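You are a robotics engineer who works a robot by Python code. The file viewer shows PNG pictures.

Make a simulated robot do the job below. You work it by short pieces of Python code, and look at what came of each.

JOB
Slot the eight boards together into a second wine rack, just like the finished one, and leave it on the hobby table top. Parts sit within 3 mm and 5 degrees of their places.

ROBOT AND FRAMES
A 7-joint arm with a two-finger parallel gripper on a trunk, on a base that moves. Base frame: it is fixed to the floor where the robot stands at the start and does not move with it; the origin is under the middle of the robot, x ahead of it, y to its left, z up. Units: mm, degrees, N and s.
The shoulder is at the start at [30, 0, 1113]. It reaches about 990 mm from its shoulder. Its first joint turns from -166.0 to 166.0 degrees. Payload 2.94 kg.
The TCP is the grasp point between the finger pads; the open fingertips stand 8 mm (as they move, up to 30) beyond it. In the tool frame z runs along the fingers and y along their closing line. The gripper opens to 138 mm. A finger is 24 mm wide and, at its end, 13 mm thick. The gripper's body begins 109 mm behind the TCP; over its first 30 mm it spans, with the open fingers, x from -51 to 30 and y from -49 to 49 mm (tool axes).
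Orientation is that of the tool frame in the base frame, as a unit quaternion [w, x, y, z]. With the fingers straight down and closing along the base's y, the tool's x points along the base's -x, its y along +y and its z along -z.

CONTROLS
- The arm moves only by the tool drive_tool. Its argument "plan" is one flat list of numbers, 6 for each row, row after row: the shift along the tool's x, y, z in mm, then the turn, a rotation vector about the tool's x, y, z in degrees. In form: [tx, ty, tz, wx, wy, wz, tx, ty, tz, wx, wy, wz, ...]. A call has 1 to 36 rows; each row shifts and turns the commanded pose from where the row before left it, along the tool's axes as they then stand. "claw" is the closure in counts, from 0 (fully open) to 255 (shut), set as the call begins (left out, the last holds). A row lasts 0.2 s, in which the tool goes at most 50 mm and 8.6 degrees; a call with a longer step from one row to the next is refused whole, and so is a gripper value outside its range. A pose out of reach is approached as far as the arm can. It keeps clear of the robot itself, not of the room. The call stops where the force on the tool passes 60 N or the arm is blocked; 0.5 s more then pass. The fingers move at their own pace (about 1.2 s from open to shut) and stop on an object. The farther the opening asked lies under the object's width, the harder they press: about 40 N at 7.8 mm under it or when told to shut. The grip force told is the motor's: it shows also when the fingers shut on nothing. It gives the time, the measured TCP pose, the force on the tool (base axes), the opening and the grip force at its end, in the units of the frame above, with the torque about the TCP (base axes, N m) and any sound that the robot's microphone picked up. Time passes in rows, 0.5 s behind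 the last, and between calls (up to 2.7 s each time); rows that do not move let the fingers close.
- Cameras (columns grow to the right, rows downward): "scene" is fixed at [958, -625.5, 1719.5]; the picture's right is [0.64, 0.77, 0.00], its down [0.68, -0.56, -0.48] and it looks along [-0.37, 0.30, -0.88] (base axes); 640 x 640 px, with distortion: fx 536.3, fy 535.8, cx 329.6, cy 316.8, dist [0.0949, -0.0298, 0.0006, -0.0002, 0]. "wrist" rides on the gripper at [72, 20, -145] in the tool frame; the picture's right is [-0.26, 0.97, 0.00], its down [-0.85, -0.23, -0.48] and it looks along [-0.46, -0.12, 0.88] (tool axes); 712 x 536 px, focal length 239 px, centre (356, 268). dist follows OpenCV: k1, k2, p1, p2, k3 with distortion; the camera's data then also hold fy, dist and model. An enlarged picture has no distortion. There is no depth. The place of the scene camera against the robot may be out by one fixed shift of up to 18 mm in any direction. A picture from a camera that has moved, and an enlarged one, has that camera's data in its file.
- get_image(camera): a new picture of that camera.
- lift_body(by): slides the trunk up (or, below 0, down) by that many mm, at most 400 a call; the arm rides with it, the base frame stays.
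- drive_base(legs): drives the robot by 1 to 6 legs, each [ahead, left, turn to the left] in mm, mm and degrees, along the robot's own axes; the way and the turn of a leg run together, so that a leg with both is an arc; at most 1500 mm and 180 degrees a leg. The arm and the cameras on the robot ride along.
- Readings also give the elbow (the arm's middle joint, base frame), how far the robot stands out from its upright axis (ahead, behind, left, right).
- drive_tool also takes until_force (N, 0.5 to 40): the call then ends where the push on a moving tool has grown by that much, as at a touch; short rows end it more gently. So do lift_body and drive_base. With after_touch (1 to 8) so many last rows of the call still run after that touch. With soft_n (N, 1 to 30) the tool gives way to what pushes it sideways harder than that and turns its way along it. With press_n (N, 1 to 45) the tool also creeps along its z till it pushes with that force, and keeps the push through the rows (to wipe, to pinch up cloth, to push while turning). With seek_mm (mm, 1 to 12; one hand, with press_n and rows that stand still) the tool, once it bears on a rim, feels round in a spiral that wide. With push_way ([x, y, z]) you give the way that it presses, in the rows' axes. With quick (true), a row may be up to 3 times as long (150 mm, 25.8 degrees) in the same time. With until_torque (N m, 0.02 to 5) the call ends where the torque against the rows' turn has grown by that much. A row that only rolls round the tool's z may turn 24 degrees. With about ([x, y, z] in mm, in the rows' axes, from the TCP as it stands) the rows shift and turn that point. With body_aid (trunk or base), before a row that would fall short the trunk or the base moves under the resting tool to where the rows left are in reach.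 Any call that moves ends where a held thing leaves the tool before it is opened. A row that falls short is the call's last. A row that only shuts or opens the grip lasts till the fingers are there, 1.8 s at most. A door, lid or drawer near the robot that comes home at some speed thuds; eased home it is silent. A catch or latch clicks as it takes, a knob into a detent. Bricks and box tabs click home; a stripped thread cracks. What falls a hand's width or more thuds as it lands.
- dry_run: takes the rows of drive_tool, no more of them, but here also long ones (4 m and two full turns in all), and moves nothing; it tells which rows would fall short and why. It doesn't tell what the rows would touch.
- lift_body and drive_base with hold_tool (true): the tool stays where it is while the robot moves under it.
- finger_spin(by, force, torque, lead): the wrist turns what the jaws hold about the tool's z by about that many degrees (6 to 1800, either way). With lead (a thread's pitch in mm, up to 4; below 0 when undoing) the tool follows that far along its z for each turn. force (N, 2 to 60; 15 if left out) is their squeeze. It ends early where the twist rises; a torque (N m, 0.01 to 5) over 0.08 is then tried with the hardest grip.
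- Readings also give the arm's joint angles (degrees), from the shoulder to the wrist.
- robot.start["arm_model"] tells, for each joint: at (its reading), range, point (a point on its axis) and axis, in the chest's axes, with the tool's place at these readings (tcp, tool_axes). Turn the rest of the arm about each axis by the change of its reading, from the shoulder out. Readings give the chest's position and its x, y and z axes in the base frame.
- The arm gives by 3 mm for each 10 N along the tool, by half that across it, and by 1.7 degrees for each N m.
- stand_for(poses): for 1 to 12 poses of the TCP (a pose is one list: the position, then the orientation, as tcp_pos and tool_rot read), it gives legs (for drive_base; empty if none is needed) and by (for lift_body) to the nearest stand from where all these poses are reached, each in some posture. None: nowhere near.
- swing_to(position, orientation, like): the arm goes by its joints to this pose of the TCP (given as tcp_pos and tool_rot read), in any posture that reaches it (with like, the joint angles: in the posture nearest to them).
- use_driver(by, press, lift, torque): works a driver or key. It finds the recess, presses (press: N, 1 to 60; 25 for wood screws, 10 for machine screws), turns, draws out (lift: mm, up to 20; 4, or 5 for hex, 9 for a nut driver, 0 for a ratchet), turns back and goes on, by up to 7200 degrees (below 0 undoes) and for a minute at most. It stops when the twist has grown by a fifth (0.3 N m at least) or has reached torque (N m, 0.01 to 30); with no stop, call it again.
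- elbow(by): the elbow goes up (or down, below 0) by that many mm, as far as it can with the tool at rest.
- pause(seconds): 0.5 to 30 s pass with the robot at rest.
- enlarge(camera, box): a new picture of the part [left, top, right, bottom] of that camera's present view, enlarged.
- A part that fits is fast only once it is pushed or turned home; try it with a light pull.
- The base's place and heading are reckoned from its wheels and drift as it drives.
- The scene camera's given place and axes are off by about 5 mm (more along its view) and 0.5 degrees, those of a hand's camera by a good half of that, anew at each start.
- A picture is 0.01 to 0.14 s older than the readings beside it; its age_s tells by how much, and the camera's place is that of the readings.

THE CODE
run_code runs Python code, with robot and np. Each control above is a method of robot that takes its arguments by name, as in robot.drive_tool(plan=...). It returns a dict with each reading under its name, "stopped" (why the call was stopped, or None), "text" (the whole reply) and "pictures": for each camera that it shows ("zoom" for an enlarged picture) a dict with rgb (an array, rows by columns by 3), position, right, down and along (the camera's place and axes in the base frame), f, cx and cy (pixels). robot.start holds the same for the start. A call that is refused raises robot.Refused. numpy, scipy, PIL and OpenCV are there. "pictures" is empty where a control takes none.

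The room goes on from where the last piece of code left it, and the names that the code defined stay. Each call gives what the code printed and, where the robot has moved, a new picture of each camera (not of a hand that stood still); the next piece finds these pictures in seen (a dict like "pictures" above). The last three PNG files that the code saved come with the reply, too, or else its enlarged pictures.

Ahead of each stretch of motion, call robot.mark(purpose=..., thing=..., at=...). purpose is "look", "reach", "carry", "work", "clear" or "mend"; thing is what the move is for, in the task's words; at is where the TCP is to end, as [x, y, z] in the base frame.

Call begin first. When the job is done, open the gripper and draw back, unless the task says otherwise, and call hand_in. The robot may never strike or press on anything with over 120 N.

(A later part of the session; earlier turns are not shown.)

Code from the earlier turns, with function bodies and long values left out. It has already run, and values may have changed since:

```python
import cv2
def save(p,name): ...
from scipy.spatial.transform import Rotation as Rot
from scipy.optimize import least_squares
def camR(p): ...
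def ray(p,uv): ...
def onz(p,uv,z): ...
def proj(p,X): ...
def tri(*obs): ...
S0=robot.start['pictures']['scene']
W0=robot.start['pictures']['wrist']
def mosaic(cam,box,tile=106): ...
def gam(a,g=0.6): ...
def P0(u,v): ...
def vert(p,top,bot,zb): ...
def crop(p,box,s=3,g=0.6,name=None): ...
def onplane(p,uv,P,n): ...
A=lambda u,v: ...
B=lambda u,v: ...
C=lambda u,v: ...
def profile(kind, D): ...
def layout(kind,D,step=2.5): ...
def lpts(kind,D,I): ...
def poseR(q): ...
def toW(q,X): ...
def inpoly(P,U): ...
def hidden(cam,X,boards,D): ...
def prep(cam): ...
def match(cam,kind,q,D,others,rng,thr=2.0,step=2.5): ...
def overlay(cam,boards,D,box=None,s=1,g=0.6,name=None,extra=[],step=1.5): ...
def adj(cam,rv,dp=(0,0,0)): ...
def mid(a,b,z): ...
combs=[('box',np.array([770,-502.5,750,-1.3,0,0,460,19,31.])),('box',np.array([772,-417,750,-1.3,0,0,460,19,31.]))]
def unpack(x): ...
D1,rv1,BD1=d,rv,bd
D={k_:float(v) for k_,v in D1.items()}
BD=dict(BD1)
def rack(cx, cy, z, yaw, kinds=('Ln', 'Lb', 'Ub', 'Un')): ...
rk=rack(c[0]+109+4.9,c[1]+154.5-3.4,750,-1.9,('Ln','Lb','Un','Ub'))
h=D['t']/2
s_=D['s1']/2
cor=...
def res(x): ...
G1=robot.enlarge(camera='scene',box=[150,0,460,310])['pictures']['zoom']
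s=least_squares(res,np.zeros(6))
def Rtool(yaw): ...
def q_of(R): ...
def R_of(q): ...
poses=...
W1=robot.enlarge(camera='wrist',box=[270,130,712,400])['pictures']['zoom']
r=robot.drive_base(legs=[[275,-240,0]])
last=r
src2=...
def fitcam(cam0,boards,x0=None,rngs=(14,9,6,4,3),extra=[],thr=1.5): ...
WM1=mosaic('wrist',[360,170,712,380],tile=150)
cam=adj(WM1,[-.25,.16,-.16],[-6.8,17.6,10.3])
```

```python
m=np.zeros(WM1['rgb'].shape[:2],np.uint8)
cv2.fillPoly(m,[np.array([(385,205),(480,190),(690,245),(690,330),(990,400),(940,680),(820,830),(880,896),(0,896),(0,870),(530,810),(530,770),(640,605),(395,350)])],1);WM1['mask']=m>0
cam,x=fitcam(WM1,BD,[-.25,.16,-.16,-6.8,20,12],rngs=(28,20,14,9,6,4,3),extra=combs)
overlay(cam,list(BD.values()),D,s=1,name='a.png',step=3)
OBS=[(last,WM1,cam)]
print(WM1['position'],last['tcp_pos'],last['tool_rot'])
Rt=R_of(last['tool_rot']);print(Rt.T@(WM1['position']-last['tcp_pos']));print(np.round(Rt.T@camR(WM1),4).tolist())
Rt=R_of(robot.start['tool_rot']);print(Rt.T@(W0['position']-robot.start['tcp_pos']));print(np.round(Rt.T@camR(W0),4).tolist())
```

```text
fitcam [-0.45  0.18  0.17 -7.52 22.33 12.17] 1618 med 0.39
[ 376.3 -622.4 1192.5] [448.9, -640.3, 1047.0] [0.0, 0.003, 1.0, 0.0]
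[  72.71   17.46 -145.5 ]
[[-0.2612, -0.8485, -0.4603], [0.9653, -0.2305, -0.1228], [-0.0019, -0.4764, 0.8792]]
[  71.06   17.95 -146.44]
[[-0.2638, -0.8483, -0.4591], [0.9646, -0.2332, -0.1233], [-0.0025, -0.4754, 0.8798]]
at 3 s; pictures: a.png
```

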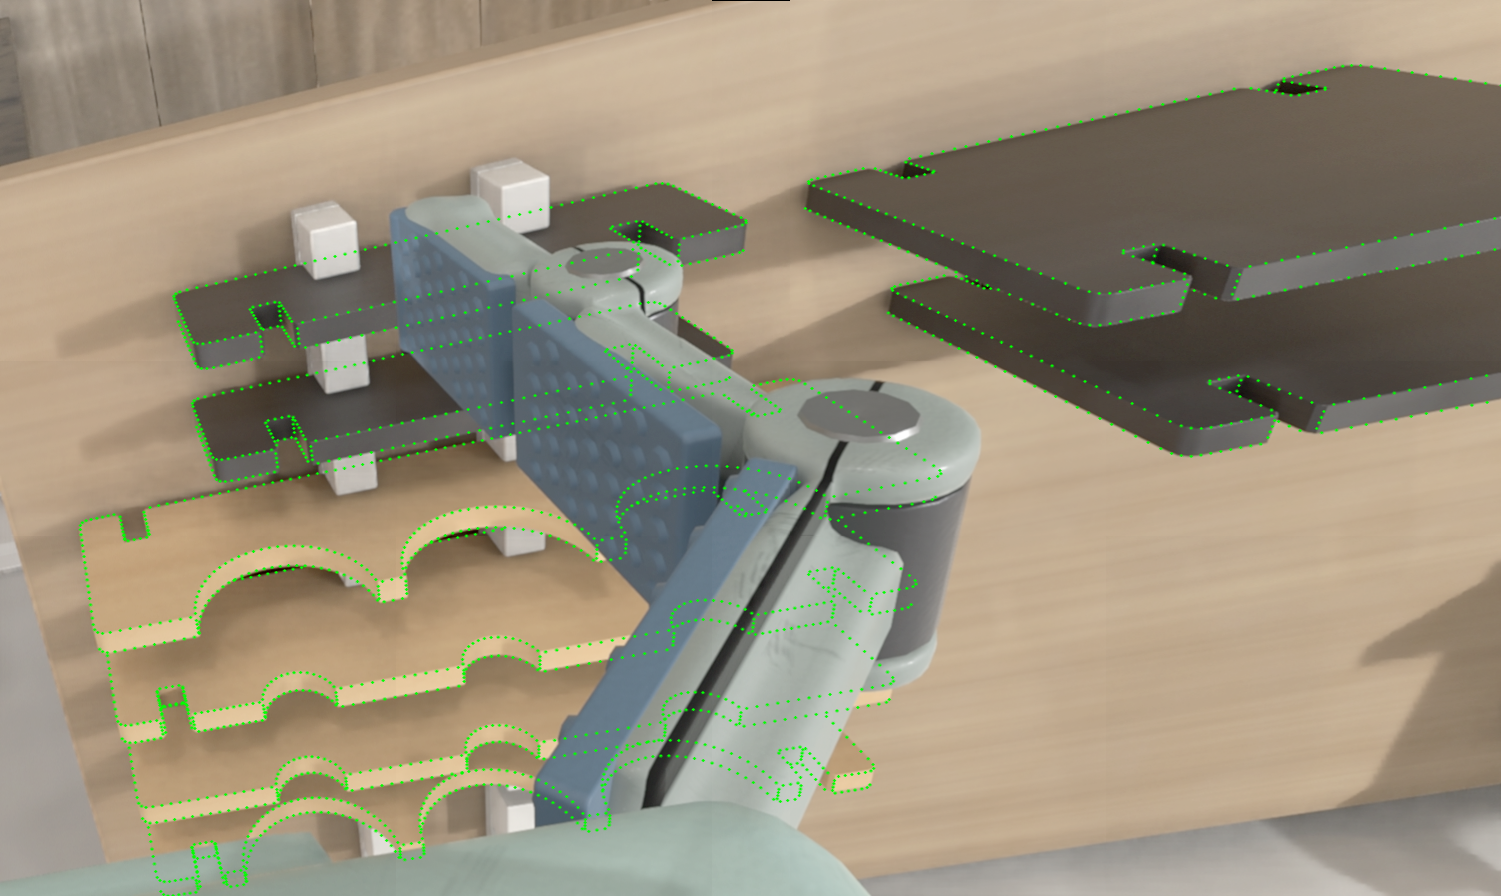

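```python
src3='''
from scipy.spatial.transform import Slerp
from scipy.ndimage import gaussian_filter1d
def rows_from(p0,R0,poses):
    rows=[]
    for p,R in poses:
        rows.append(np.r_[R0.T@(np.array(p)-p0),Rot.from_matrix(R0.T@R).as_rotvec(degrees=True)]);p0,R0=np.array(p,float),R
    return np.array(rows)
def path(p0,R0,wps,v=42.,w=7.8,blend=0.6,ease=1.5):
    # wps: list of (pos,R); rounded corners, eased ends
    P=[np.array(p0,float)]+[np.array(p,float) for p,_ in wps];Rs=[R0]+[R for _,R in wps]
    rv=[Rot.from_matrix(R@R0.T).as_rotvec(degrees=True) for R in Rs]
    T=np.r_[0,np.cumsum([max(np.linalg.norm(P[i+1]-P[i])/v,np.linalg.norm(rv[i+1]-rv[i])/w,1e-3) for i in range(len(wps))])]
    tt=np.linspace(0,T[-1],600);Y=np.c_[P,rv];Y=np.stack([np.interp(tt,T,Y[:,i]) for i in range(6)],1)
    if len(wps)>1 and blend:
        pad=np.r_[2*Y[0]-Y[:0:-1],Y,2*Y[-1]-Y[-2::-1]];Y=gaussian_filter1d(pad,min(140,blend/T[-1]*600),axis=0)[599:1199]
    n=max(1,int(np.ceil(T[-1]+ease)));k=np.arange(n)+.5;sp=np.minimum(1,np.minimum(k,n-k)/max(ease,.5));s=np.cumsum(sp)/sp.sum()*T[-1]
    Z=np.stack([np.interp(s,tt,Y[:,i]) for i in range(6)],1)
    return [(z[:3],Rot.from_rotvec(z[3:],degrees=True).as_matrix()@R0) for z in Z]
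def brief(r):
    R=R_of(r['tool_rot'])
    print('t',r['t'],'tcp',r['tcp_pos'],'yaw %.2f'%np.degrees(np.arctan2(R[1,0],R[0,0])),'z-axis',np.round(np.degrees(R[:2,2]),2),'F',r['wrist_force'],'T',r['wrist_torque'],'open',r['opening'],r['finger_force'],'stopped',r['stopped'],'J',r['joint angles'],'chest',r['chest position'])
    ex=[l for l in r['text'].split('\\n') if not l.startswith(('t:','tcp_pos','tool_rot','wrist_','opening','finger_force','joint a','elbow','trunk t','robot x','stands','chest'))]
    if ex: print('   ',ex)
def run(poses,still=0,**kw):
    global CP,CR,last
    rows=rows_from(CP,CR,poses) if len(poses) else np.zeros((0,6))
    rows=np.r_[rows,np.zeros((still,6))]
    r=robot.drive_tool(plan=[float(x) for x in rows.ravel()],**kw);last=r
    if r['stopped']: CP,CR=np.array(r['tcp_pos']),R_of(r['tool_rot'])
    elif len(poses): CP,CR=np.array(poses[-1][0]),poses[-1][1]
    brief(r);print('   cmd',CP,'rows',len(rows));return r
def go(wps,v=42.,w=7.8,blend=.6,ease=1.5,**kw): return run(path(CP,CR,wps,v,w,blend,ease),**kw)
def dry(wps,**kw): print(robot.dry_run(plan=[float(x) for x in rows_from(CP,CR,path(CP,CR,wps,**kw)).ravel()])['text'])
'''
exec(src3)
CP,CR=np.array(last['tcp_pos']),R_of(last['tool_rot'])
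tgt=np.array([575,-477.7,880])
dry([(tgt,Rtool(88.6))])
robot.mark(purpose='reach',thing='first foot board',at=[575,-478,803])
r=go([(tgt+[0,0,25],Rtool(90)),(tgt,Rtool(88.6))],claw=188)
print(r['pictures'].keys())
```

```text
every row is in reach
t 6.0 tcp [575.0, -478.3, 879.8] yaw 88.70 z-axis [-0.08  0.08] F [0.9, 0.5, 0.0] T [0.01, 0.02, 0.0] open 36.2 0.1 stopped None J [39.0, 19.9, -2.0, 130.9, 1.5, 29.2, 49.0] chest [275.9, -243.8, 1112.7]
    ["joints allow a turn about the tool's z of: [180.0, -280.0]"]
   cmd [ 575.  -477.7  880. ] rows 14
dict_keys([])
at 6 s; pictures: scene, wrist
```

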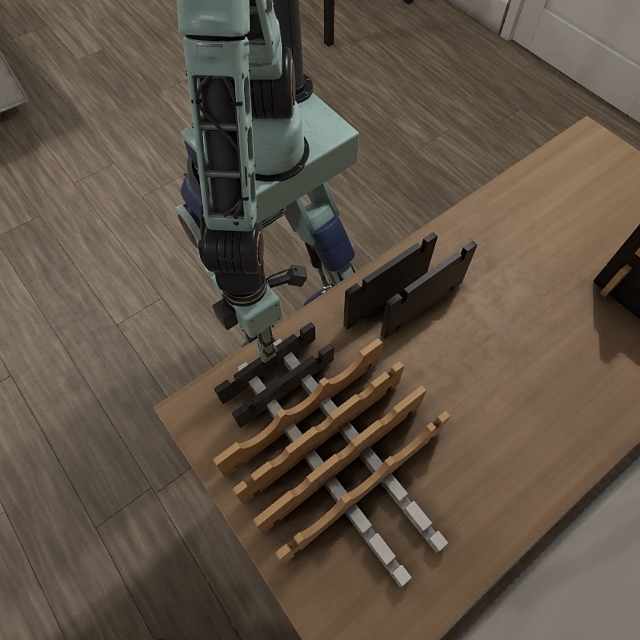

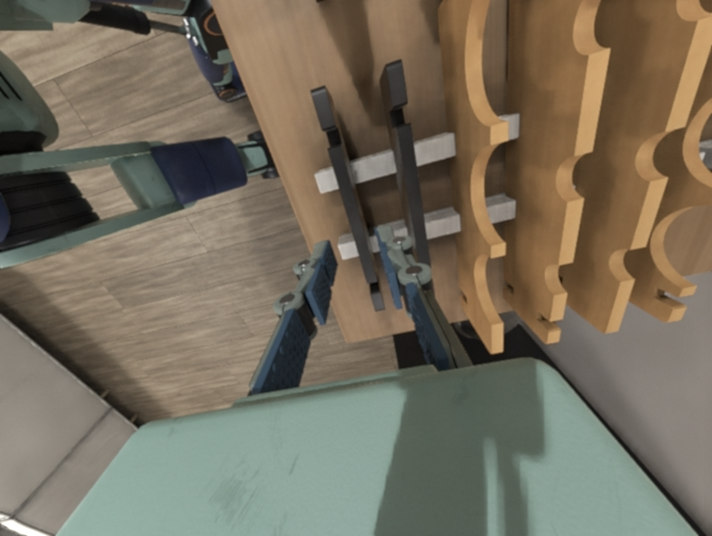

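```python
def wmask(cam,polys):
    m=np.zeros(cam['rgb'].shape[:2],np.uint8)
    for P in polys:
        P=(np.array(P,float)-[356,268])/238.8*cam['f']+[cam['cx'],cam['cy']];cv2.fillPoly(m,[P.astype(np.int32)],1)
    cam['mask']=m>0
BODY=[(40,545),(135,420),(235,397),(435,361),(548,354),(715,545)]
FOPEN=[[(312,240),(336,238),(338,270),(326,328),(300,392),(244,402),(272,300),(290,262)],[(372,225),(404,218),(416,250),(434,272),(474,370),(428,372),(392,312),(378,275)]]
WM2=mosaic('wrist',[260,0,712,380],tile=180);WM2['sig']=1.0;wmask(WM2,[BODY]+FOPEN)
cam,x=fitcam(WM2,BD,[0,0,0,-7.5,22.3,12.2],rngs=(24,16,10,6,4,3),extra=combs)
overlay(cam,list(BD.values()),D,s=1,name='a.png',step=3)
OBS.append((last,WM2,cam))
Rt=R_of(last['tool_rot']);print(Rt.T@(WM2['position']-last['tcp_pos']));print(np.round(Rt.T@camR(WM2),4).tolist())
G2=robot.enlarge(camera='scene',box=[205,265,315,375])['pictures']['zoom'];save(gam(G2['rgb']),'b.png')
```

```text
fitcam [ 0.14  0.34  0.1  -6.53 18.72 13.03] 1611 med 0.44
[  72.15   18.77 -145.23]
[[-0.2637, -0.8479, -0.4599], [0.9646, -0.2332, -0.1232], [-0.0028, -0.4761, 0.8794]]
at 6 s; pictures: a.png, b.png
```

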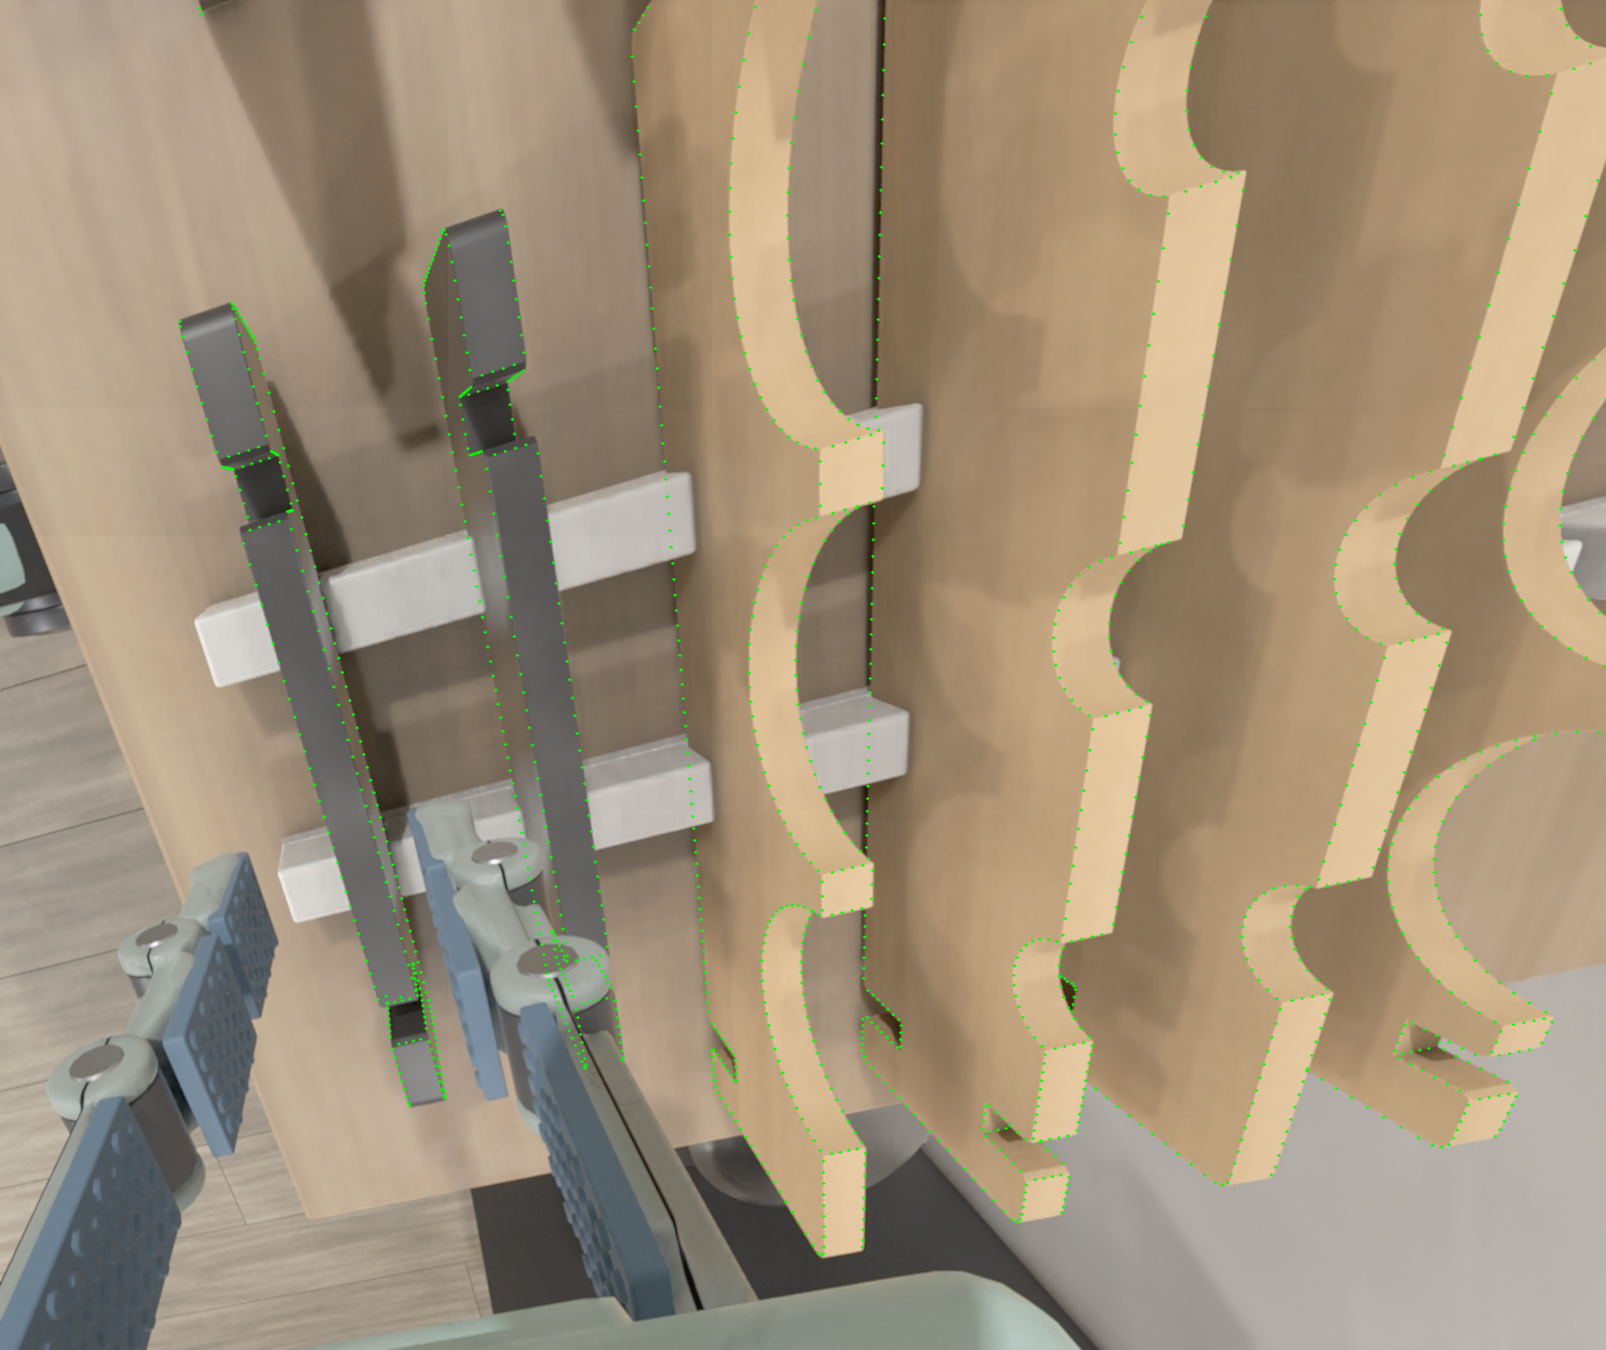

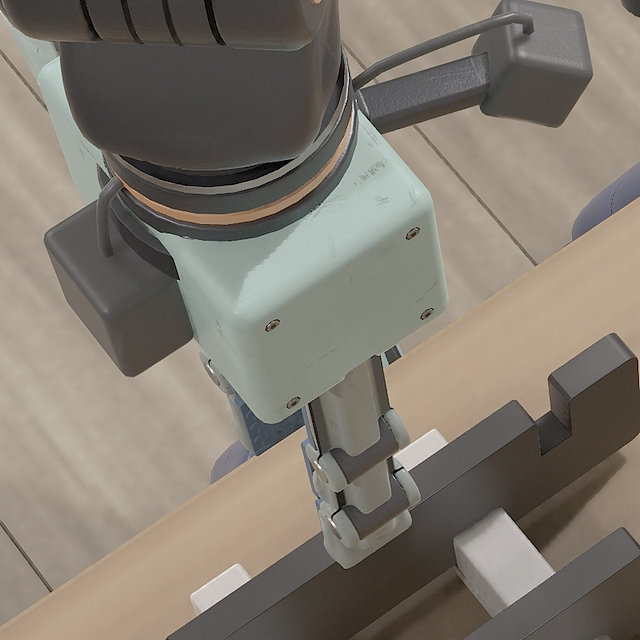

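```python
Rt=R_of(last['tool_rot']);camT=dict(cam);M=Rt.T@camR(cam);camT.update(position=np.array([72,20,-145.]),right=M[:,0],down=M[:,1],along=M[:,2])
for a,b in [((157,936),(495,853)),((96,1062),(549,960)),((247,853),(410,812))]:
    print(onplane(camT,a,[13,0,0],[1,0,0]),onplane(camT,b,[13,0,0],[1,0,0]))
tcpS=cam['position']-Rt@np.array([72,20,-145.]);print('tcp in scene',tcpS,tcpS-CP)
print('F1 top centre in tool',Rt.T@(BD['F1'][1][:3]+[0,0,D['Hf']]-tcpS))
g=adj(G2,rv1)
for uv in [(272,325),(412,234),(293,402),(427,314)]: print('screw',Rt.T@(onplane(g,uv,tcpS+Rt@[0,49,0],Rt[:,1])-tcpS))
for uv in [(322,468),(333,524),(213,374)]: print('pin',Rt.T@(onplane(g,uv,tcpS+Rt@[-13,0,0],Rt[:,0])-tcpS))
for uv in [(345,568),(411,524)]: print('tip',Rt.T@(onplane(g,uv,tcpS+Rt@[0,29,0],Rt[:,1])-tcpS))
```

```text
[ 13.   -31.04  -8.75] [13.   30.74 -8.93]
[ 13.   -32.3  -46.95] [ 13.    31.86 -47.37]
[ 13.   -17.26  22.51] [13.   17.97 22.03]
tcp in scene [ 567.24 -459.4   893.05] [-7.76 18.3  13.05]
F1 top centre in tool [ 3.92  0.32 74.66]
screw [ -23.29   49.   -165.66]
screw [  17.92   49.   -165.08]
screw [ -23.26   49.   -124.38]
screw [  18.14   49.   -123.53]
pin [-13.    30.62 -42.  ]
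pin [-13.    27.76   0.57]
pin [-13.   -34.95   1.12]
tip [-13.4  29.   29.6]
tip [10.66 29.   30.69]
at 6 s; pictures: none, as the robot has not moved
```

```python
TC=np.array([74.5,20,-145.]);RC=Rt.T@camR(cam)
robot.mark(purpose='reach',thing='first foot board',at=[575.4,-471.3,798])
r=go([([575.4,-471.3,850],Rtool(88.6)),([575.4,-471.3,798],Rtool(88.6))],v=25)
r=run([],still=1,claw=255)
```

```text
t 7.4 tcp [575.5, -472.8, 798.2] yaw 88.70 z-axis [0. 0.] F [-0.7, 0.8, 0.4] T [-0.02, 0.02, -0.02] open 36.2 0.0 stopped None J [40.0, 32.9, -0.2, 131.2, 0.7, 15.8, 50.2] chest [275.2, -245.0, 1113.5]
    ["joints allow a turn about the tool's z of: [180.0, -290.0]"]
   cmd [ 575.4 -471.3  798. ] rows 5
t 8.3 tcp [575.4, -472.8, 798.0] yaw 88.70 z-axis [0. 0.] F [0.0, 1.1, 0.3] T [-0.05, 0.01, 0.0] open 11.9 39.7 stopped None J [40.0, 32.9, -0.2, 131.2, 0.7, 15.8, 50.3] chest [275.2, -245.1, 1113.5]
    ['mean force: [-0.09, 0.12, 0.14]', "joints allow a turn about the tool's z of: [180.0, -290.0]"]
   cmd [ 575.4 -471.3  798. ] rows 1
at 8 s; pictures: scene, wrist
```

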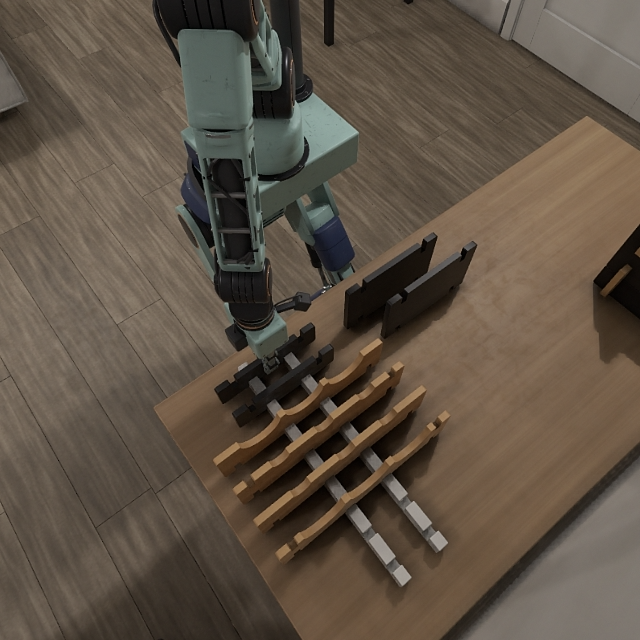

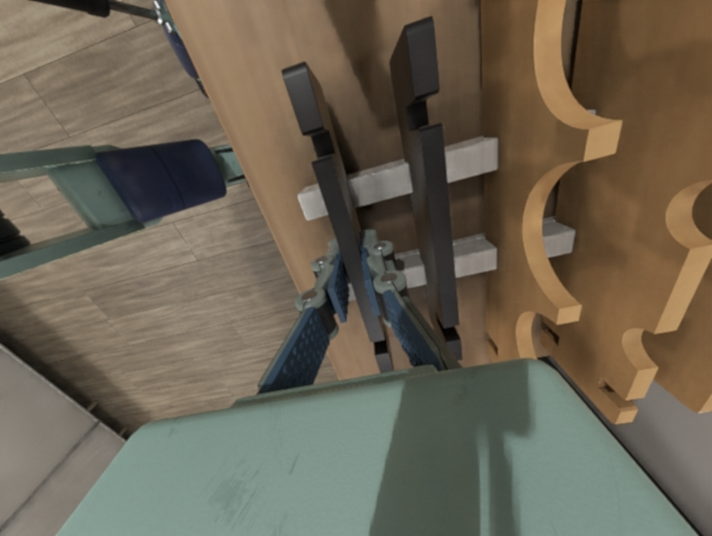

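```python
src4='''
FSHUT=[[(328,238),(343,236),(351,290),(349,322),(336,326),(314,388),(252,398),(292,300),(308,260)],[(360,228),(380,226),(396,240),(410,282),(450,368),(410,370),(384,326),(372,318),(361,270)]]
def smask(cam,tcp,R,half=24):
    # hide the hand in a scene picture
    m=np.zeros(cam['rgb'].shape[:2],np.uint8)
    for xs,ys,zs in [((-16,16),(5,half+4),(-60,33)),((-16,16),(-half-4,-5),(-60,33)),((-18,18),(-45,45),(-112,-40)),((-54,34),(-52,52),(-185,-106)),((-45,45),(-48,48),(-330,-180)),((30,95),(0,42),(-190,-140))]:
        X=np.array([[a,b,c] for a in xs for b in ys for c in zs],float)@R.T+tcp
        cv2.fillConvexPoly(m,cv2.convexHull(proj(cam,X).astype(np.float32)).astype(np.int32),1)
    cam['mask']=m>0
def toolS(cam):
    R=camR(cam)@RC.T;return cam['position']-R@TC,R
def joint(sc,wc,xw,B,free,rngs=(8,5,3,2.5),extra=[],verbose=True,prior=None):
    # B: boards; free: name -> list of free pose indices; wrist camera free if given
    B={n:(k,np.array(q,float)) for n,(k,q) in B.items()};fl=[(n,i) for n in free for i in free[n]]
    x=np.r_[xw if wc is not None else np.zeros(6),[B[n][1][i] for n,i in fl]];x0=x.copy()
    for c in (sc,wc):
        if c is not None: prep(c)
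    def un(x):
        b={n:(k,q.copy()) for n,(k,q) in B.items()}
        for (n,i),v in zip(fl,x[6:]): b[n][1][i]=v
        return [sc,adj(wc,x[:3],x[3:6]) if wc is not None else None],b
    for rng in rngs:
        cs,b=un(x);ms=[]
        for ci,c in enumerate(cs):
            if c is None: continue
            for n in b:
                if ci==0 and n not in free: continue
                I,uv,nn,w=match(c,*b[n],D,[b[m] for m in b if m!=n]+extra,rng*(1,2)[ci],1.5,2.0)
                if 'mask' in c and len(I):
                    ok=~c['mask'][uv[:,1].astype(int),uv[:,0].astype(int)];I,uv,nn,w=I[ok],uv[ok],nn[ok],w[ok]
                if len(I): ms.append((ci,n,lpts(b[n][0],D,I)[0],uv,nn,w*(1,.6)[ci]))
        def f(x,split=False):
            cs,b=un(x);r=[((proj(cs[ci],toW(b[n][1],X))-uv)*nn).sum(1)*w for ci,n,X,uv,nn,w in ms]
            return r if split else np.concatenate(r+[(x-x0)*.05])
        s=least_squares(f,x,loss='cauchy',f_scale=max(.5,rng/5));x=s.x
    cs,b=un(x)
    if verbose:
        print('  fit',[('sw'[m[0]],m[1],len(r),round(float(np.median(abs(r))),2)) for m,r in zip(ms,f(x,True))])
        if wc is not None: print('  xw',x[:6])
        for n in free: print('  ',n,b[n][1])
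    return cs[1],x[:6],b
def scene(box):
    m=adj(mosaic('scene',box),rv1);return m
def wrist(box,polys,tile=180):
    m=mosaic('wrist',box,tile);m['sig']=1.2;wmask(m,[BODY]+polys);return m
def ypr(R): return np.degrees(np.arctan2(R[1,0],R[0,0])).round(2),np.degrees(R[:2,2]).round(2)
def intool(cam,q):
    p,R=toolS(cam);return R.T@(q[:3]-p),R.T@poseR(q)
LOG=[]
def logobs(cam):
    p,R=toolS(cam);LOG.append((CP.copy(),CR.copy(),np.array(last['tcp_pos']),R_of(last['tool_rot']),p,R))
    print('  tool in scene',p,ypr(R),'minus cmd',p-CP,Rot.from_matrix(R@CR.T).as_rotvec(degrees=True),'minus read',p-last['tcp_pos'],Rot.from_matrix(R@R_of(last['tool_rot']).T).as_rotvec(degrees=True))
ALL=[0,1,2,3,4,5]
FLIP=np.diag([1.,-1,-1])
'''
exec(src4)
logobs_prev=None
sc=scene([205,305,345,435]);smask(sc,CP+[-7.8,15.8,13],CR)
wc=wrist([270,0,712,400],FSHUT)
cam,xw,b=joint(sc,wc,[.14,.34,.1,-6.5,18.7,13],BD,{'F1':ALL},extra=combs)
logobs(cam);hp,hR=intool(cam,b['F1'][1]);print(hp,Rot.from_matrix(hR@FLIP).as_rotvec(degrees=True))
overlay(cam,list(b.values()),D,s=.7,name='a.png',step=3)
```

```text
fit [('s', 'F1', 266, 0.22), ('w', 'F1', 269, 0.38), ('w', 'F2', 319, 0.42), ('w', 'Ub', 338, 0.4), ('w', 'Ln', 239, 0.52), ('w', 'Un', 6, 0.49)]
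  xw [ 0.07  0.26  0.19 -6.34 18.13 13.92]
   F1 [ 567.51 -455.45  758.99   88.8     0.16   -0.09]
  tool in scene [ 568.19 -457.8   812.19] (np.float64(88.86), array([0.12, 0.06])) minus cmd [-7.21 13.5  14.19] [ 0.06 -0.12  0.26] minus read [-7.21 15.   14.19] [ 0.06 -0.12  0.16]
[ 2.27 -0.84 53.2 ] [ 0.03 -0.23  0.06]
at 8 s; pictures: a.png
```

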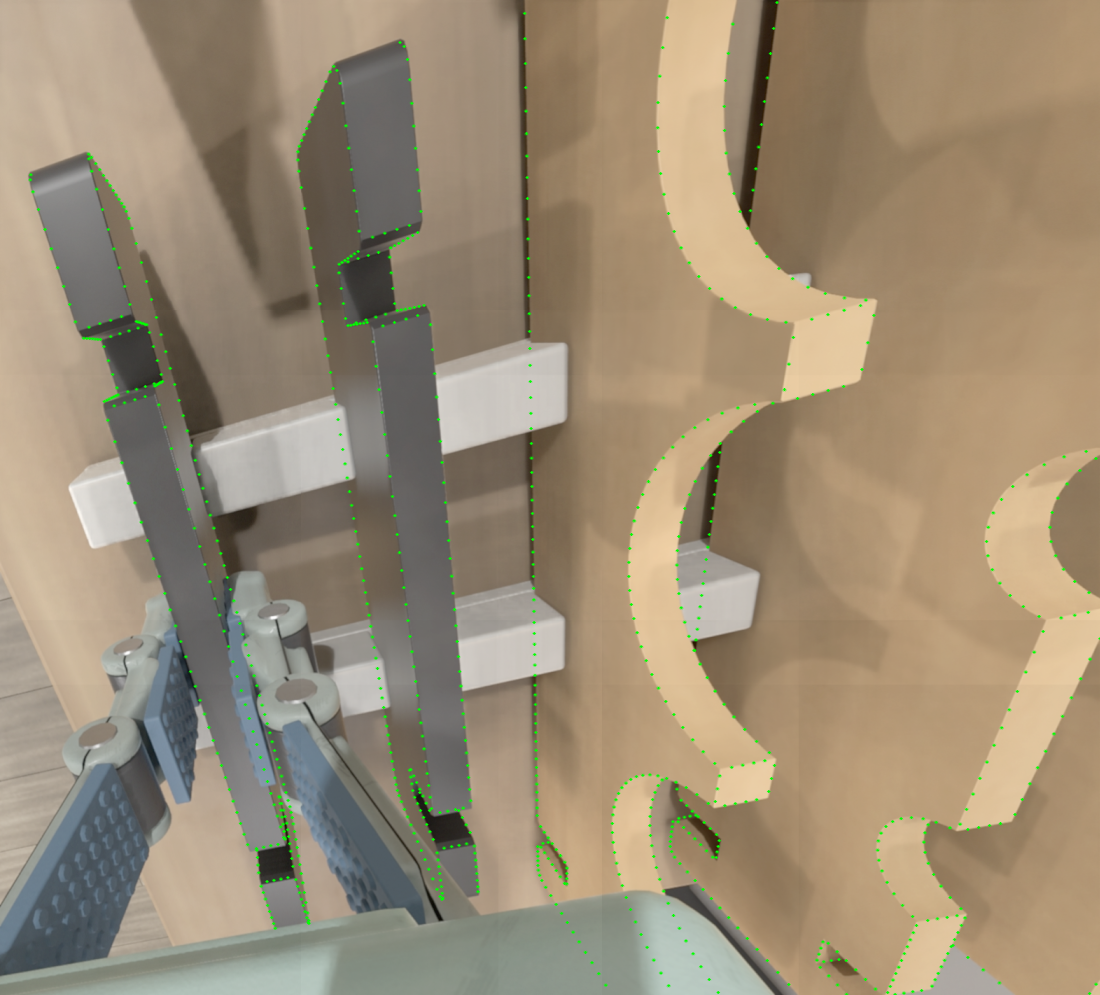

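```python
src5='''
def dims(kind):
    return {'foot':(D['Lf'],D['Hf']),'side':(D['Lf'],D['Hs'])}.get(kind,(D['Lr'],D['Hr']))
def boxdist(X,kind,q):
    if kind=='box': L,t,H=q[6:9]
    else: (L,H),t=dims(kind),D['t']
    x=(X-q[:3])@poseR(q)-[0,0,H/2];return np.linalg.norm(np.maximum(abs(x)-[L/2,t/2,H/2],0),axis=1).min()
def clearance(poses,off,obst,held=None):
    pts=[[a,b,c] for a in (-13,13) for b in (-31,-19,19,31) for c in (30,15,0)]+[[a,b,c] for a in (-13,13) for b in (-42,42) for c in (0,-20,-42,-70)]+[[a,b,c] for a in (-51,0,30,90) for b in (-49,0,49) for c in (-109,-150)]
    pts=np.array(pts,float);out={}
    if held:
        kind,hp,hR=held;L,H=dims(kind);Y=np.array([[u,v,w] for u in np.linspace(-L/2,L/2,45) for v in (-6,6) for w in np.linspace(0,H,8)])@hR.T+hp;pts=np.r_[pts,Y]
    pp=[(CP,CR)]+list(poses)
    for i in range(len(pp)-1):
        for a in (.25,.5,.75,1):
            X=(pts@pp[i][1].T+pp[i][0])*(1-a)+(pts@pp[i+1][1].T+pp[i+1][0])*a+off
            for n,(k,q) in obst.items():
                d=boxdist(X,k,q)
                if d<out.get(n,(40,))[0]: out[n]=(round(float(d),1),i)
    print('  clearance',out,'rows',len(poses))
    return out
'''
exec(src5)
MODEL={'m_'+k_:v for k_,v in rk.items()};COMB={'c1':combs[0],'c2':combs[1]}
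GOAL=rack(800,-55,750,-1.3,('Ln','Lb','Un','Ub'))
held=('foot',hp,hR);obst={**{n:v for n,v in BD.items() if n!='F1'},**MODEL}
R1=Rtool(178.5);end=np.array([815.,86.,802.])
ps=path(CP,CR,[(CP+[0,0,160],CR),(end+[0,0,150],R1),(end,R1)],blend=.9)
o=clearance(ps,[-7.2,13.5,14.2],obst,held)
robot.mark(purpose='carry',thing='first foot board',at=[815,86,789])
r=run(ps)
```

```text
clearance {'F2': (8.9, 0), 'S1': (27.0, 11), 'S2': (25.5, 15), 'm_un': (19.9, 22)} rows 24
t 13.6 tcp [813.9, 86.3, 803.4] yaw 178.51 z-axis [ 0.23 -0.23] F [-0.1, -0.2, -1.2] T [-0.02, 0.0, -0.02] open 11.9 39.6 stopped None J [-18.5, 59.8, 25.5, 74.4, -28.5, 52.0, 51.7] chest [275.2, -245.0, 1113.5]
    ["joints allow a turn about the tool's z of: [170.0, -240.0]"]
   cmd [815.  86. 802.] rows 24
at 14 s; pictures: scene, wrist
```

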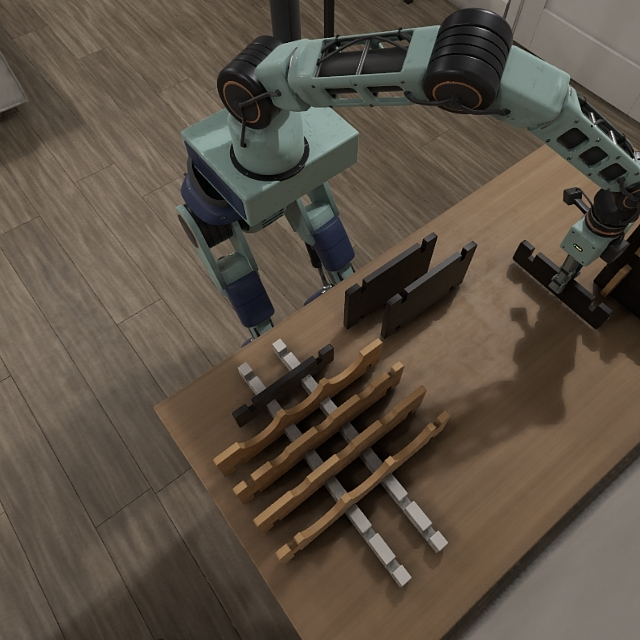

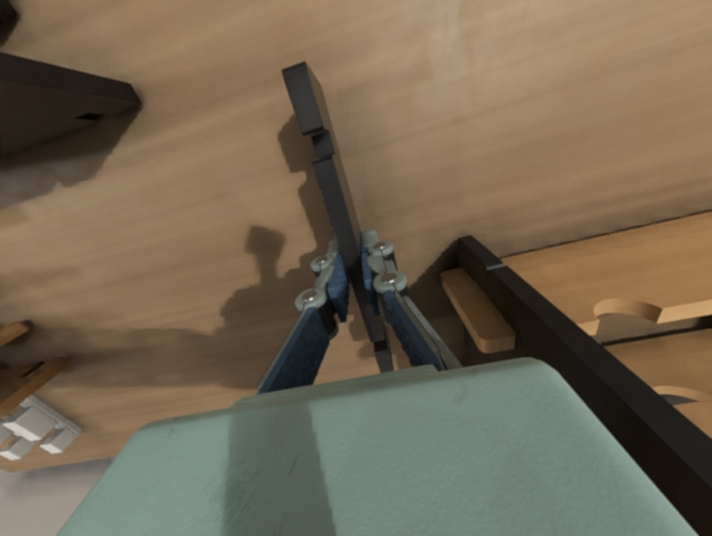

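```python
src6='''
def predict(off,rv=(0,0,.2)):
    R=Rot.from_rotvec(rv,degrees=True).as_matrix()@R_of(last['tool_rot']);return np.array(last['tcp_pos'])+off,R
def heldpose(p,R,held): return np.r_[p+R@held[1],Rot.from_matrix(R@held[2]).as_euler('ZYX',degrees=True)]
def xw_for(wc,p,R): return np.r_[Rot.from_matrix(R@RC@camR(wc).T).as_rotvec(degrees=True),p+R@TC-wc['position']]
def toolfrom(q,held): R=poseR(q)@held[2].T;return q[:3]-R@held[1],R
def sbox(bl,m=8):
    X=np.concatenate([toW(q,np.array([[u*dims(k)[0]/2,0,w*dims(k)[1]] for u in (-1,1) for w in (0,1)])) for k,q in bl]);uv=proj(S0,X)
    l,t=np.maximum(uv.min(0)-m,0);r,b=np.minimum(uv.max(0)+m,640)
    if r-l<106: l=min(l,640-106);r=l+106
    if b-t<106: t=min(t,640-106);b=t+106
    return [l,t,r,b]
'''
exec(src6)
p,R=predict([-10,8,14]);q=heldpose(p,R,held)
sc=scene([500,215,640,340]);smask(sc,p,R)
_,_,b=joint(sc,None,None,{'F1':('foot',q)},{'F1':[0,1,3]},rngs=(16,10,6))
_,_,b=joint(sc,None,None,b,{'F1':ALL},rngs=(5,3,2.5))
overlay(sc,list(b.values())+list(MODEL.values()),D,s=1.4,name='a.png',step=3)
wc=wrist([0,0,712,400],FSHUT)
p,R=toolfrom(b['F1'][1],held);p,R=p,predict([0,0,0])[1];xw=xw_for(wc,p,R)
overlay(adj(wc,xw[:3],xw[3:]),list(b.values())+list(MODEL.values())+[BD[n] for n in ('S1','S2','Un','Lb')],D,s=.6,name='b.png',step=3)
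```

```text
fit [('s', 'F1', 327, 0.33)]
   F1 [803.13  98.65 764.19 178.33   0.46   0.26]
  fit [('s', 'F1', 326, 0.13)]
   F1 [802.89  98.87 764.03 178.64   0.04   0.12]
at 14 s; pictures: a.png, b.png
```

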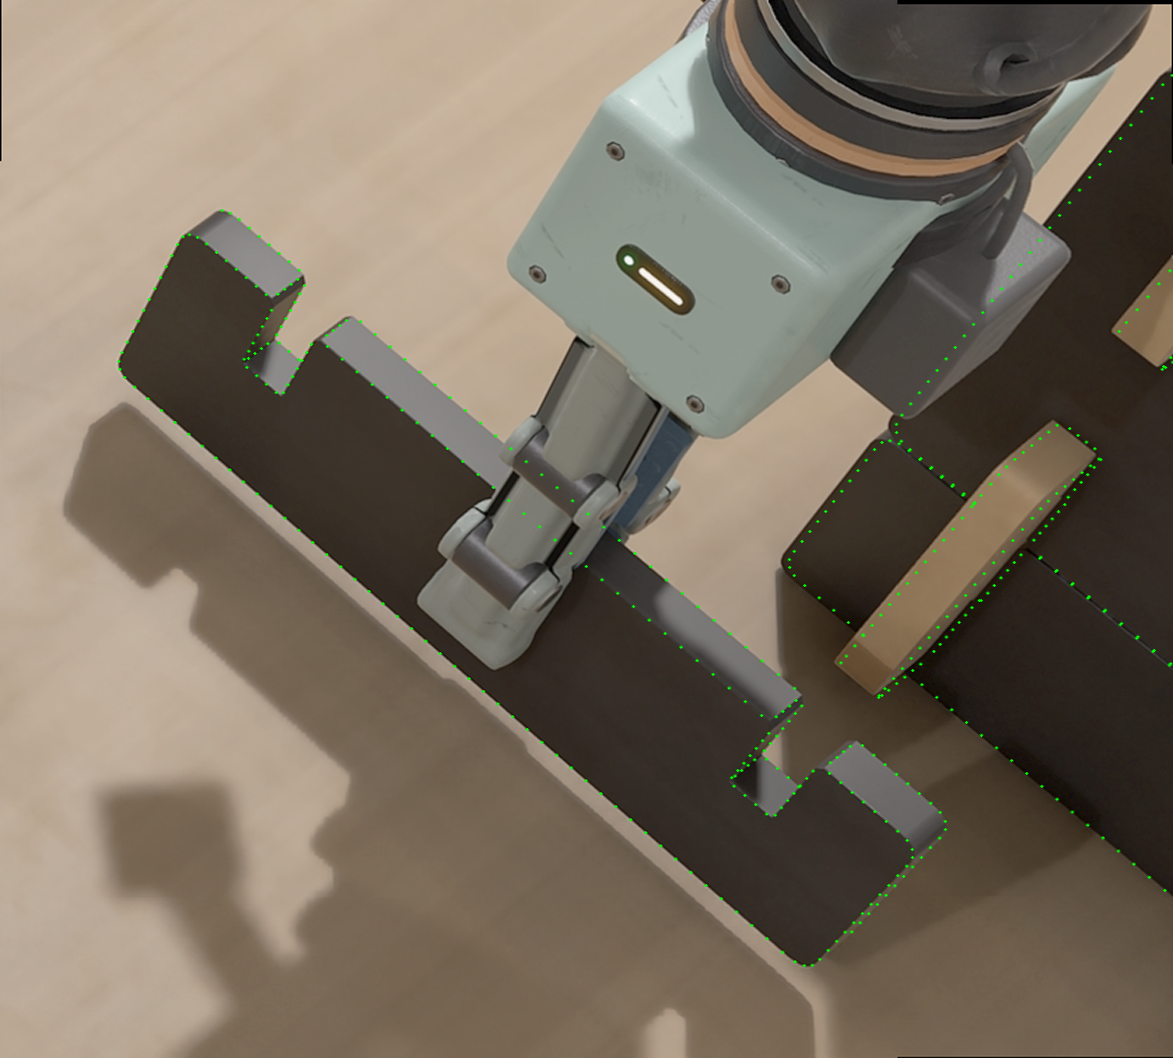

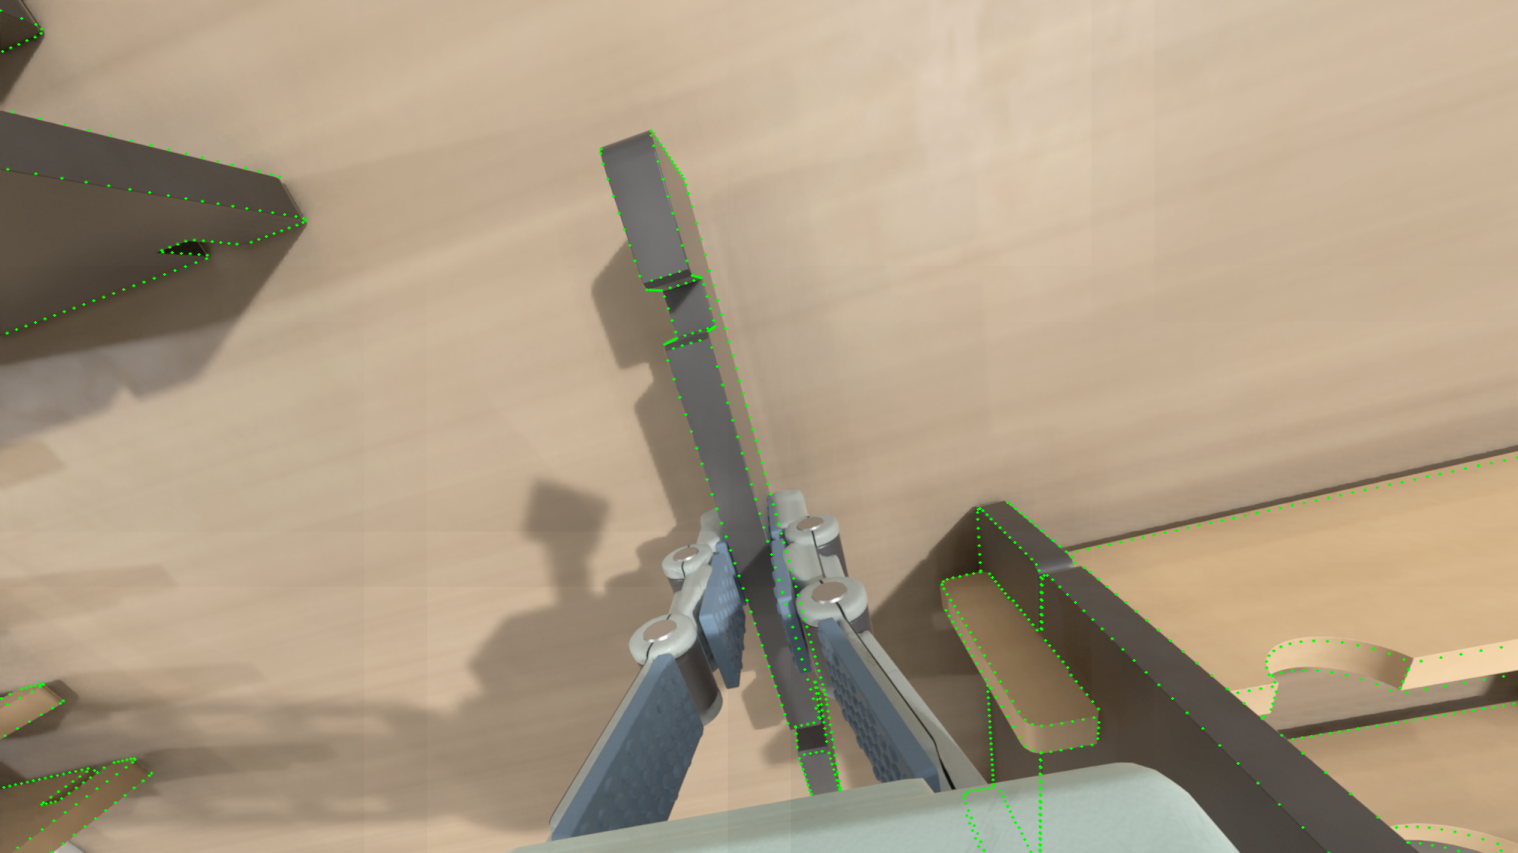

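```python
B_={**b,**{n:BD[n] for n in ('S1','S2','Un','Lb')},**{n:MODEL[n] for n in ('m_fR','m_ln','m_sR')}}
cam,xw,b=joint(sc,wc,xw,B_,{'F1':ALL,'m_fR':[0,1,3],'m_ln':[0,1,2,3],'m_sR':[0,1,2,3]},rngs=(5,3,2.5));logobs(cam)
hp,hR=intool(cam,b['F1'][1]);print(hp,Rot.from_matrix(hR@FLIP).as_rotvec(degrees=True))
robot.mark(purpose='carry',thing='first foot board',at=[815,81,787.5])
ps=[(CP+d,CR) for d in np.array([[0,-2,-4],[0,-4,-8],[0,-5,-11],[0,-5,-13],[0,-5,-14.2],[0,-5,-15]])]
r=run(ps,still=2,until_force=5)
```

```text
fit [('s', 'F1', 325, 0.19), ('s', 'm_fR', 67, 0.08), ('s', 'm_ln', 109, 0.46), ('s', 'm_sR', 29, 0.09), ('w', 'F1', 273, 0.2), ('w', 'S1', 9, 0.45), ('w', 'S2', 72, 0.16), ('w', 'Un', 23, 0.32), ('w', 'Lb', 82, 0.23), ('w', 'm_fR', 77, 0.21), ('w', 'm_ln', 218, 0.23), ('w', 'm_sR', 87, 0.19)]
  xw [ -0.18   0.22   0.21 -11.03  14.93  11.47]
   F1 [802.84  99.   763.77 178.62   0.06   0.26]
   m_fR [943.63 191.67 750.    -1.29   0.     0.  ]
   m_ln [872.46 341.97 759.12  88.77   0.     0.  ]
   m_sR [943.79 190.87 810.3   -1.82   0.     0.  ]
  tool in scene [805.14  99.9  816.37] (np.float64(178.71), array([ 0.02, -0.22])) minus cmd [-9.86 13.9  14.37] [-0.22 -0.02  0.21] minus read [-8.76 13.6  12.97] [0.01 0.21 0.2 ]
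[ 2.3  -0.75 52.61] [ 0.04 -0.04  0.09]
t 15.4 tcp [813.2, 82.0, 790.5] yaw 178.40 z-axis [-0.   -0.23] F [-0.2, -0.1, -0.2] T [0.02, -0.06, -0.03] open 11.9 39.7 stopped stopped in row 7: the force on the tool changed by as much as was asked; the commanded pose now lies on the row's line, as far along as the tool got J [-18.4, 61.0, 25.0, 74.6, -28.7, 50.7, 51.5] chest [275.2, -245.1, 1113.5]
    ["joints allow a turn about the tool's z of: [170.0, -240.0]", "stopped in row 7: the force on the tool changed by as much as was asked; the commanded pose now lies on the row's line, as far along as the tool got"]
   cmd [813.2  82.  790.5] rows 8
at 15 s; pictures: scene, wrist
```

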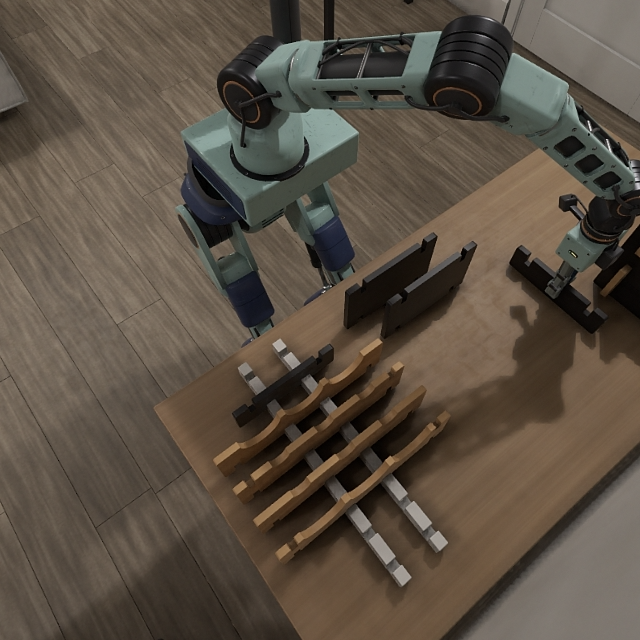

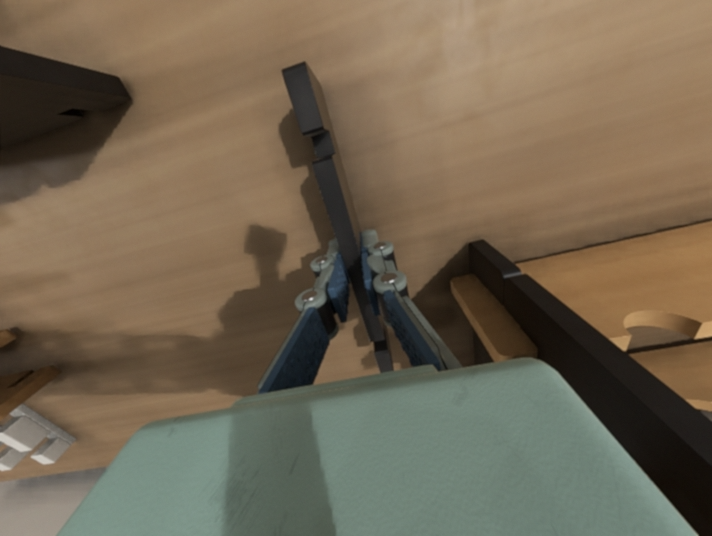

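```python
src7='''
def run(poses,still=0,**kw):
    global CP,CR,last
    rows=rows_from(CP,CR,poses) if len(poses) else np.zeros((0,6))
    rows=np.r_[rows,np.zeros((still,6))]
    r=robot.drive_tool(plan=[float(x) for x in rows.ravel()],**kw);prev=last;last=r
    if r['stopped'] and len(poses):
        m=np.array(r['tcp_pos'])-(np.array(prev['tcp_pos'])-CP);pp=[(CP,CR)]+list(poses);best=None
        for i in range(len(poses)):
            for a in np.linspace(0,1,41):
                p=np.array(pp[i][0])*(1-a)+np.array(pp[i+1][0])*a;d=np.linalg.norm(p-m)
                if best is None or d<best[0]: best=(d,p,i,a)
        _,CP,i,a=best;CR=Slerp([0,1],Rot.from_matrix([pp[i][1],pp[i+1][1]]))(a).as_matrix()
    elif len(poses): CP,CR=np.array(poses[-1][0],float),poses[-1][1]
    brief(r);print('   cmd',CP,'rows',len(rows));return r
def brief(r):
    R=R_of(r['tool_rot'])
    print('t',r['t'],'tcp',r['tcp_pos'],'yaw %.2f'%np.degrees(np.arctan2(R[1,0],R[0,0])),np.round(np.degrees(R[:2,2]),2),'F',r['wrist_force'],'T',r['wrist_torque'],'open',r['opening'],r['finger_force'],'J',r['joint angles'],'chest',r['chest position'])
    ex=[l for l in r['text'].split('\\n') if not l.startswith(('t:','tcp_pos','tool_rot','wrist_','opening','finger_force','joint a','joints allow','elbow','trunk t','robot x','stands','chest'))]
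    if ex: print('   ',ex)
'''
exec(src7)
CP,CR=np.array([815,81,789.]),R1
robot.mark(purpose='clear',thing='first foot board',at=[815,81,860])
r=run([],still=1,claw=188)
R2=Rtool(88.5);end=np.array([633.2,-470.5,798])
obst={**{n:v for n,v in BD.items() if n!='F1'},**MODEL,'F1':('foot',np.array([802.5,94.5,750,178.6,0,0]))}
ps=path(CP,CR,[(CP+[0,0,100],CR),([800,-120,935],Rtool(150)),(end+[0,0,125],R2),(end,R2)],blend=.7,ease=2)
o=clearance(ps,[-8,13.5,14.2],obst)
```

```text
t 15.9 tcp [813.1, 82.1, 790.3] yaw 178.40 [-0.   -0.23] F [0.2, -0.3, -0.5] T [0.03, 0.03, 0.0] open 36.1 0.0 J [-18.4, 61.0, 25.0, 74.6, -28.7, 50.7, 51.5] chest [275.2, -245.1, 1113.5]
    ['mean force: [0.53, -0.53, 0.33]']
   cmd [815.  81. 789.] rows 1
  clearance {'m_un': (25.0, 0), 'F1': (13.0, 0), 'Ub': (9.7, 21), 'F2': (12.9, 20)} rows 22
at 16 s; pictures: scene, wrist
```

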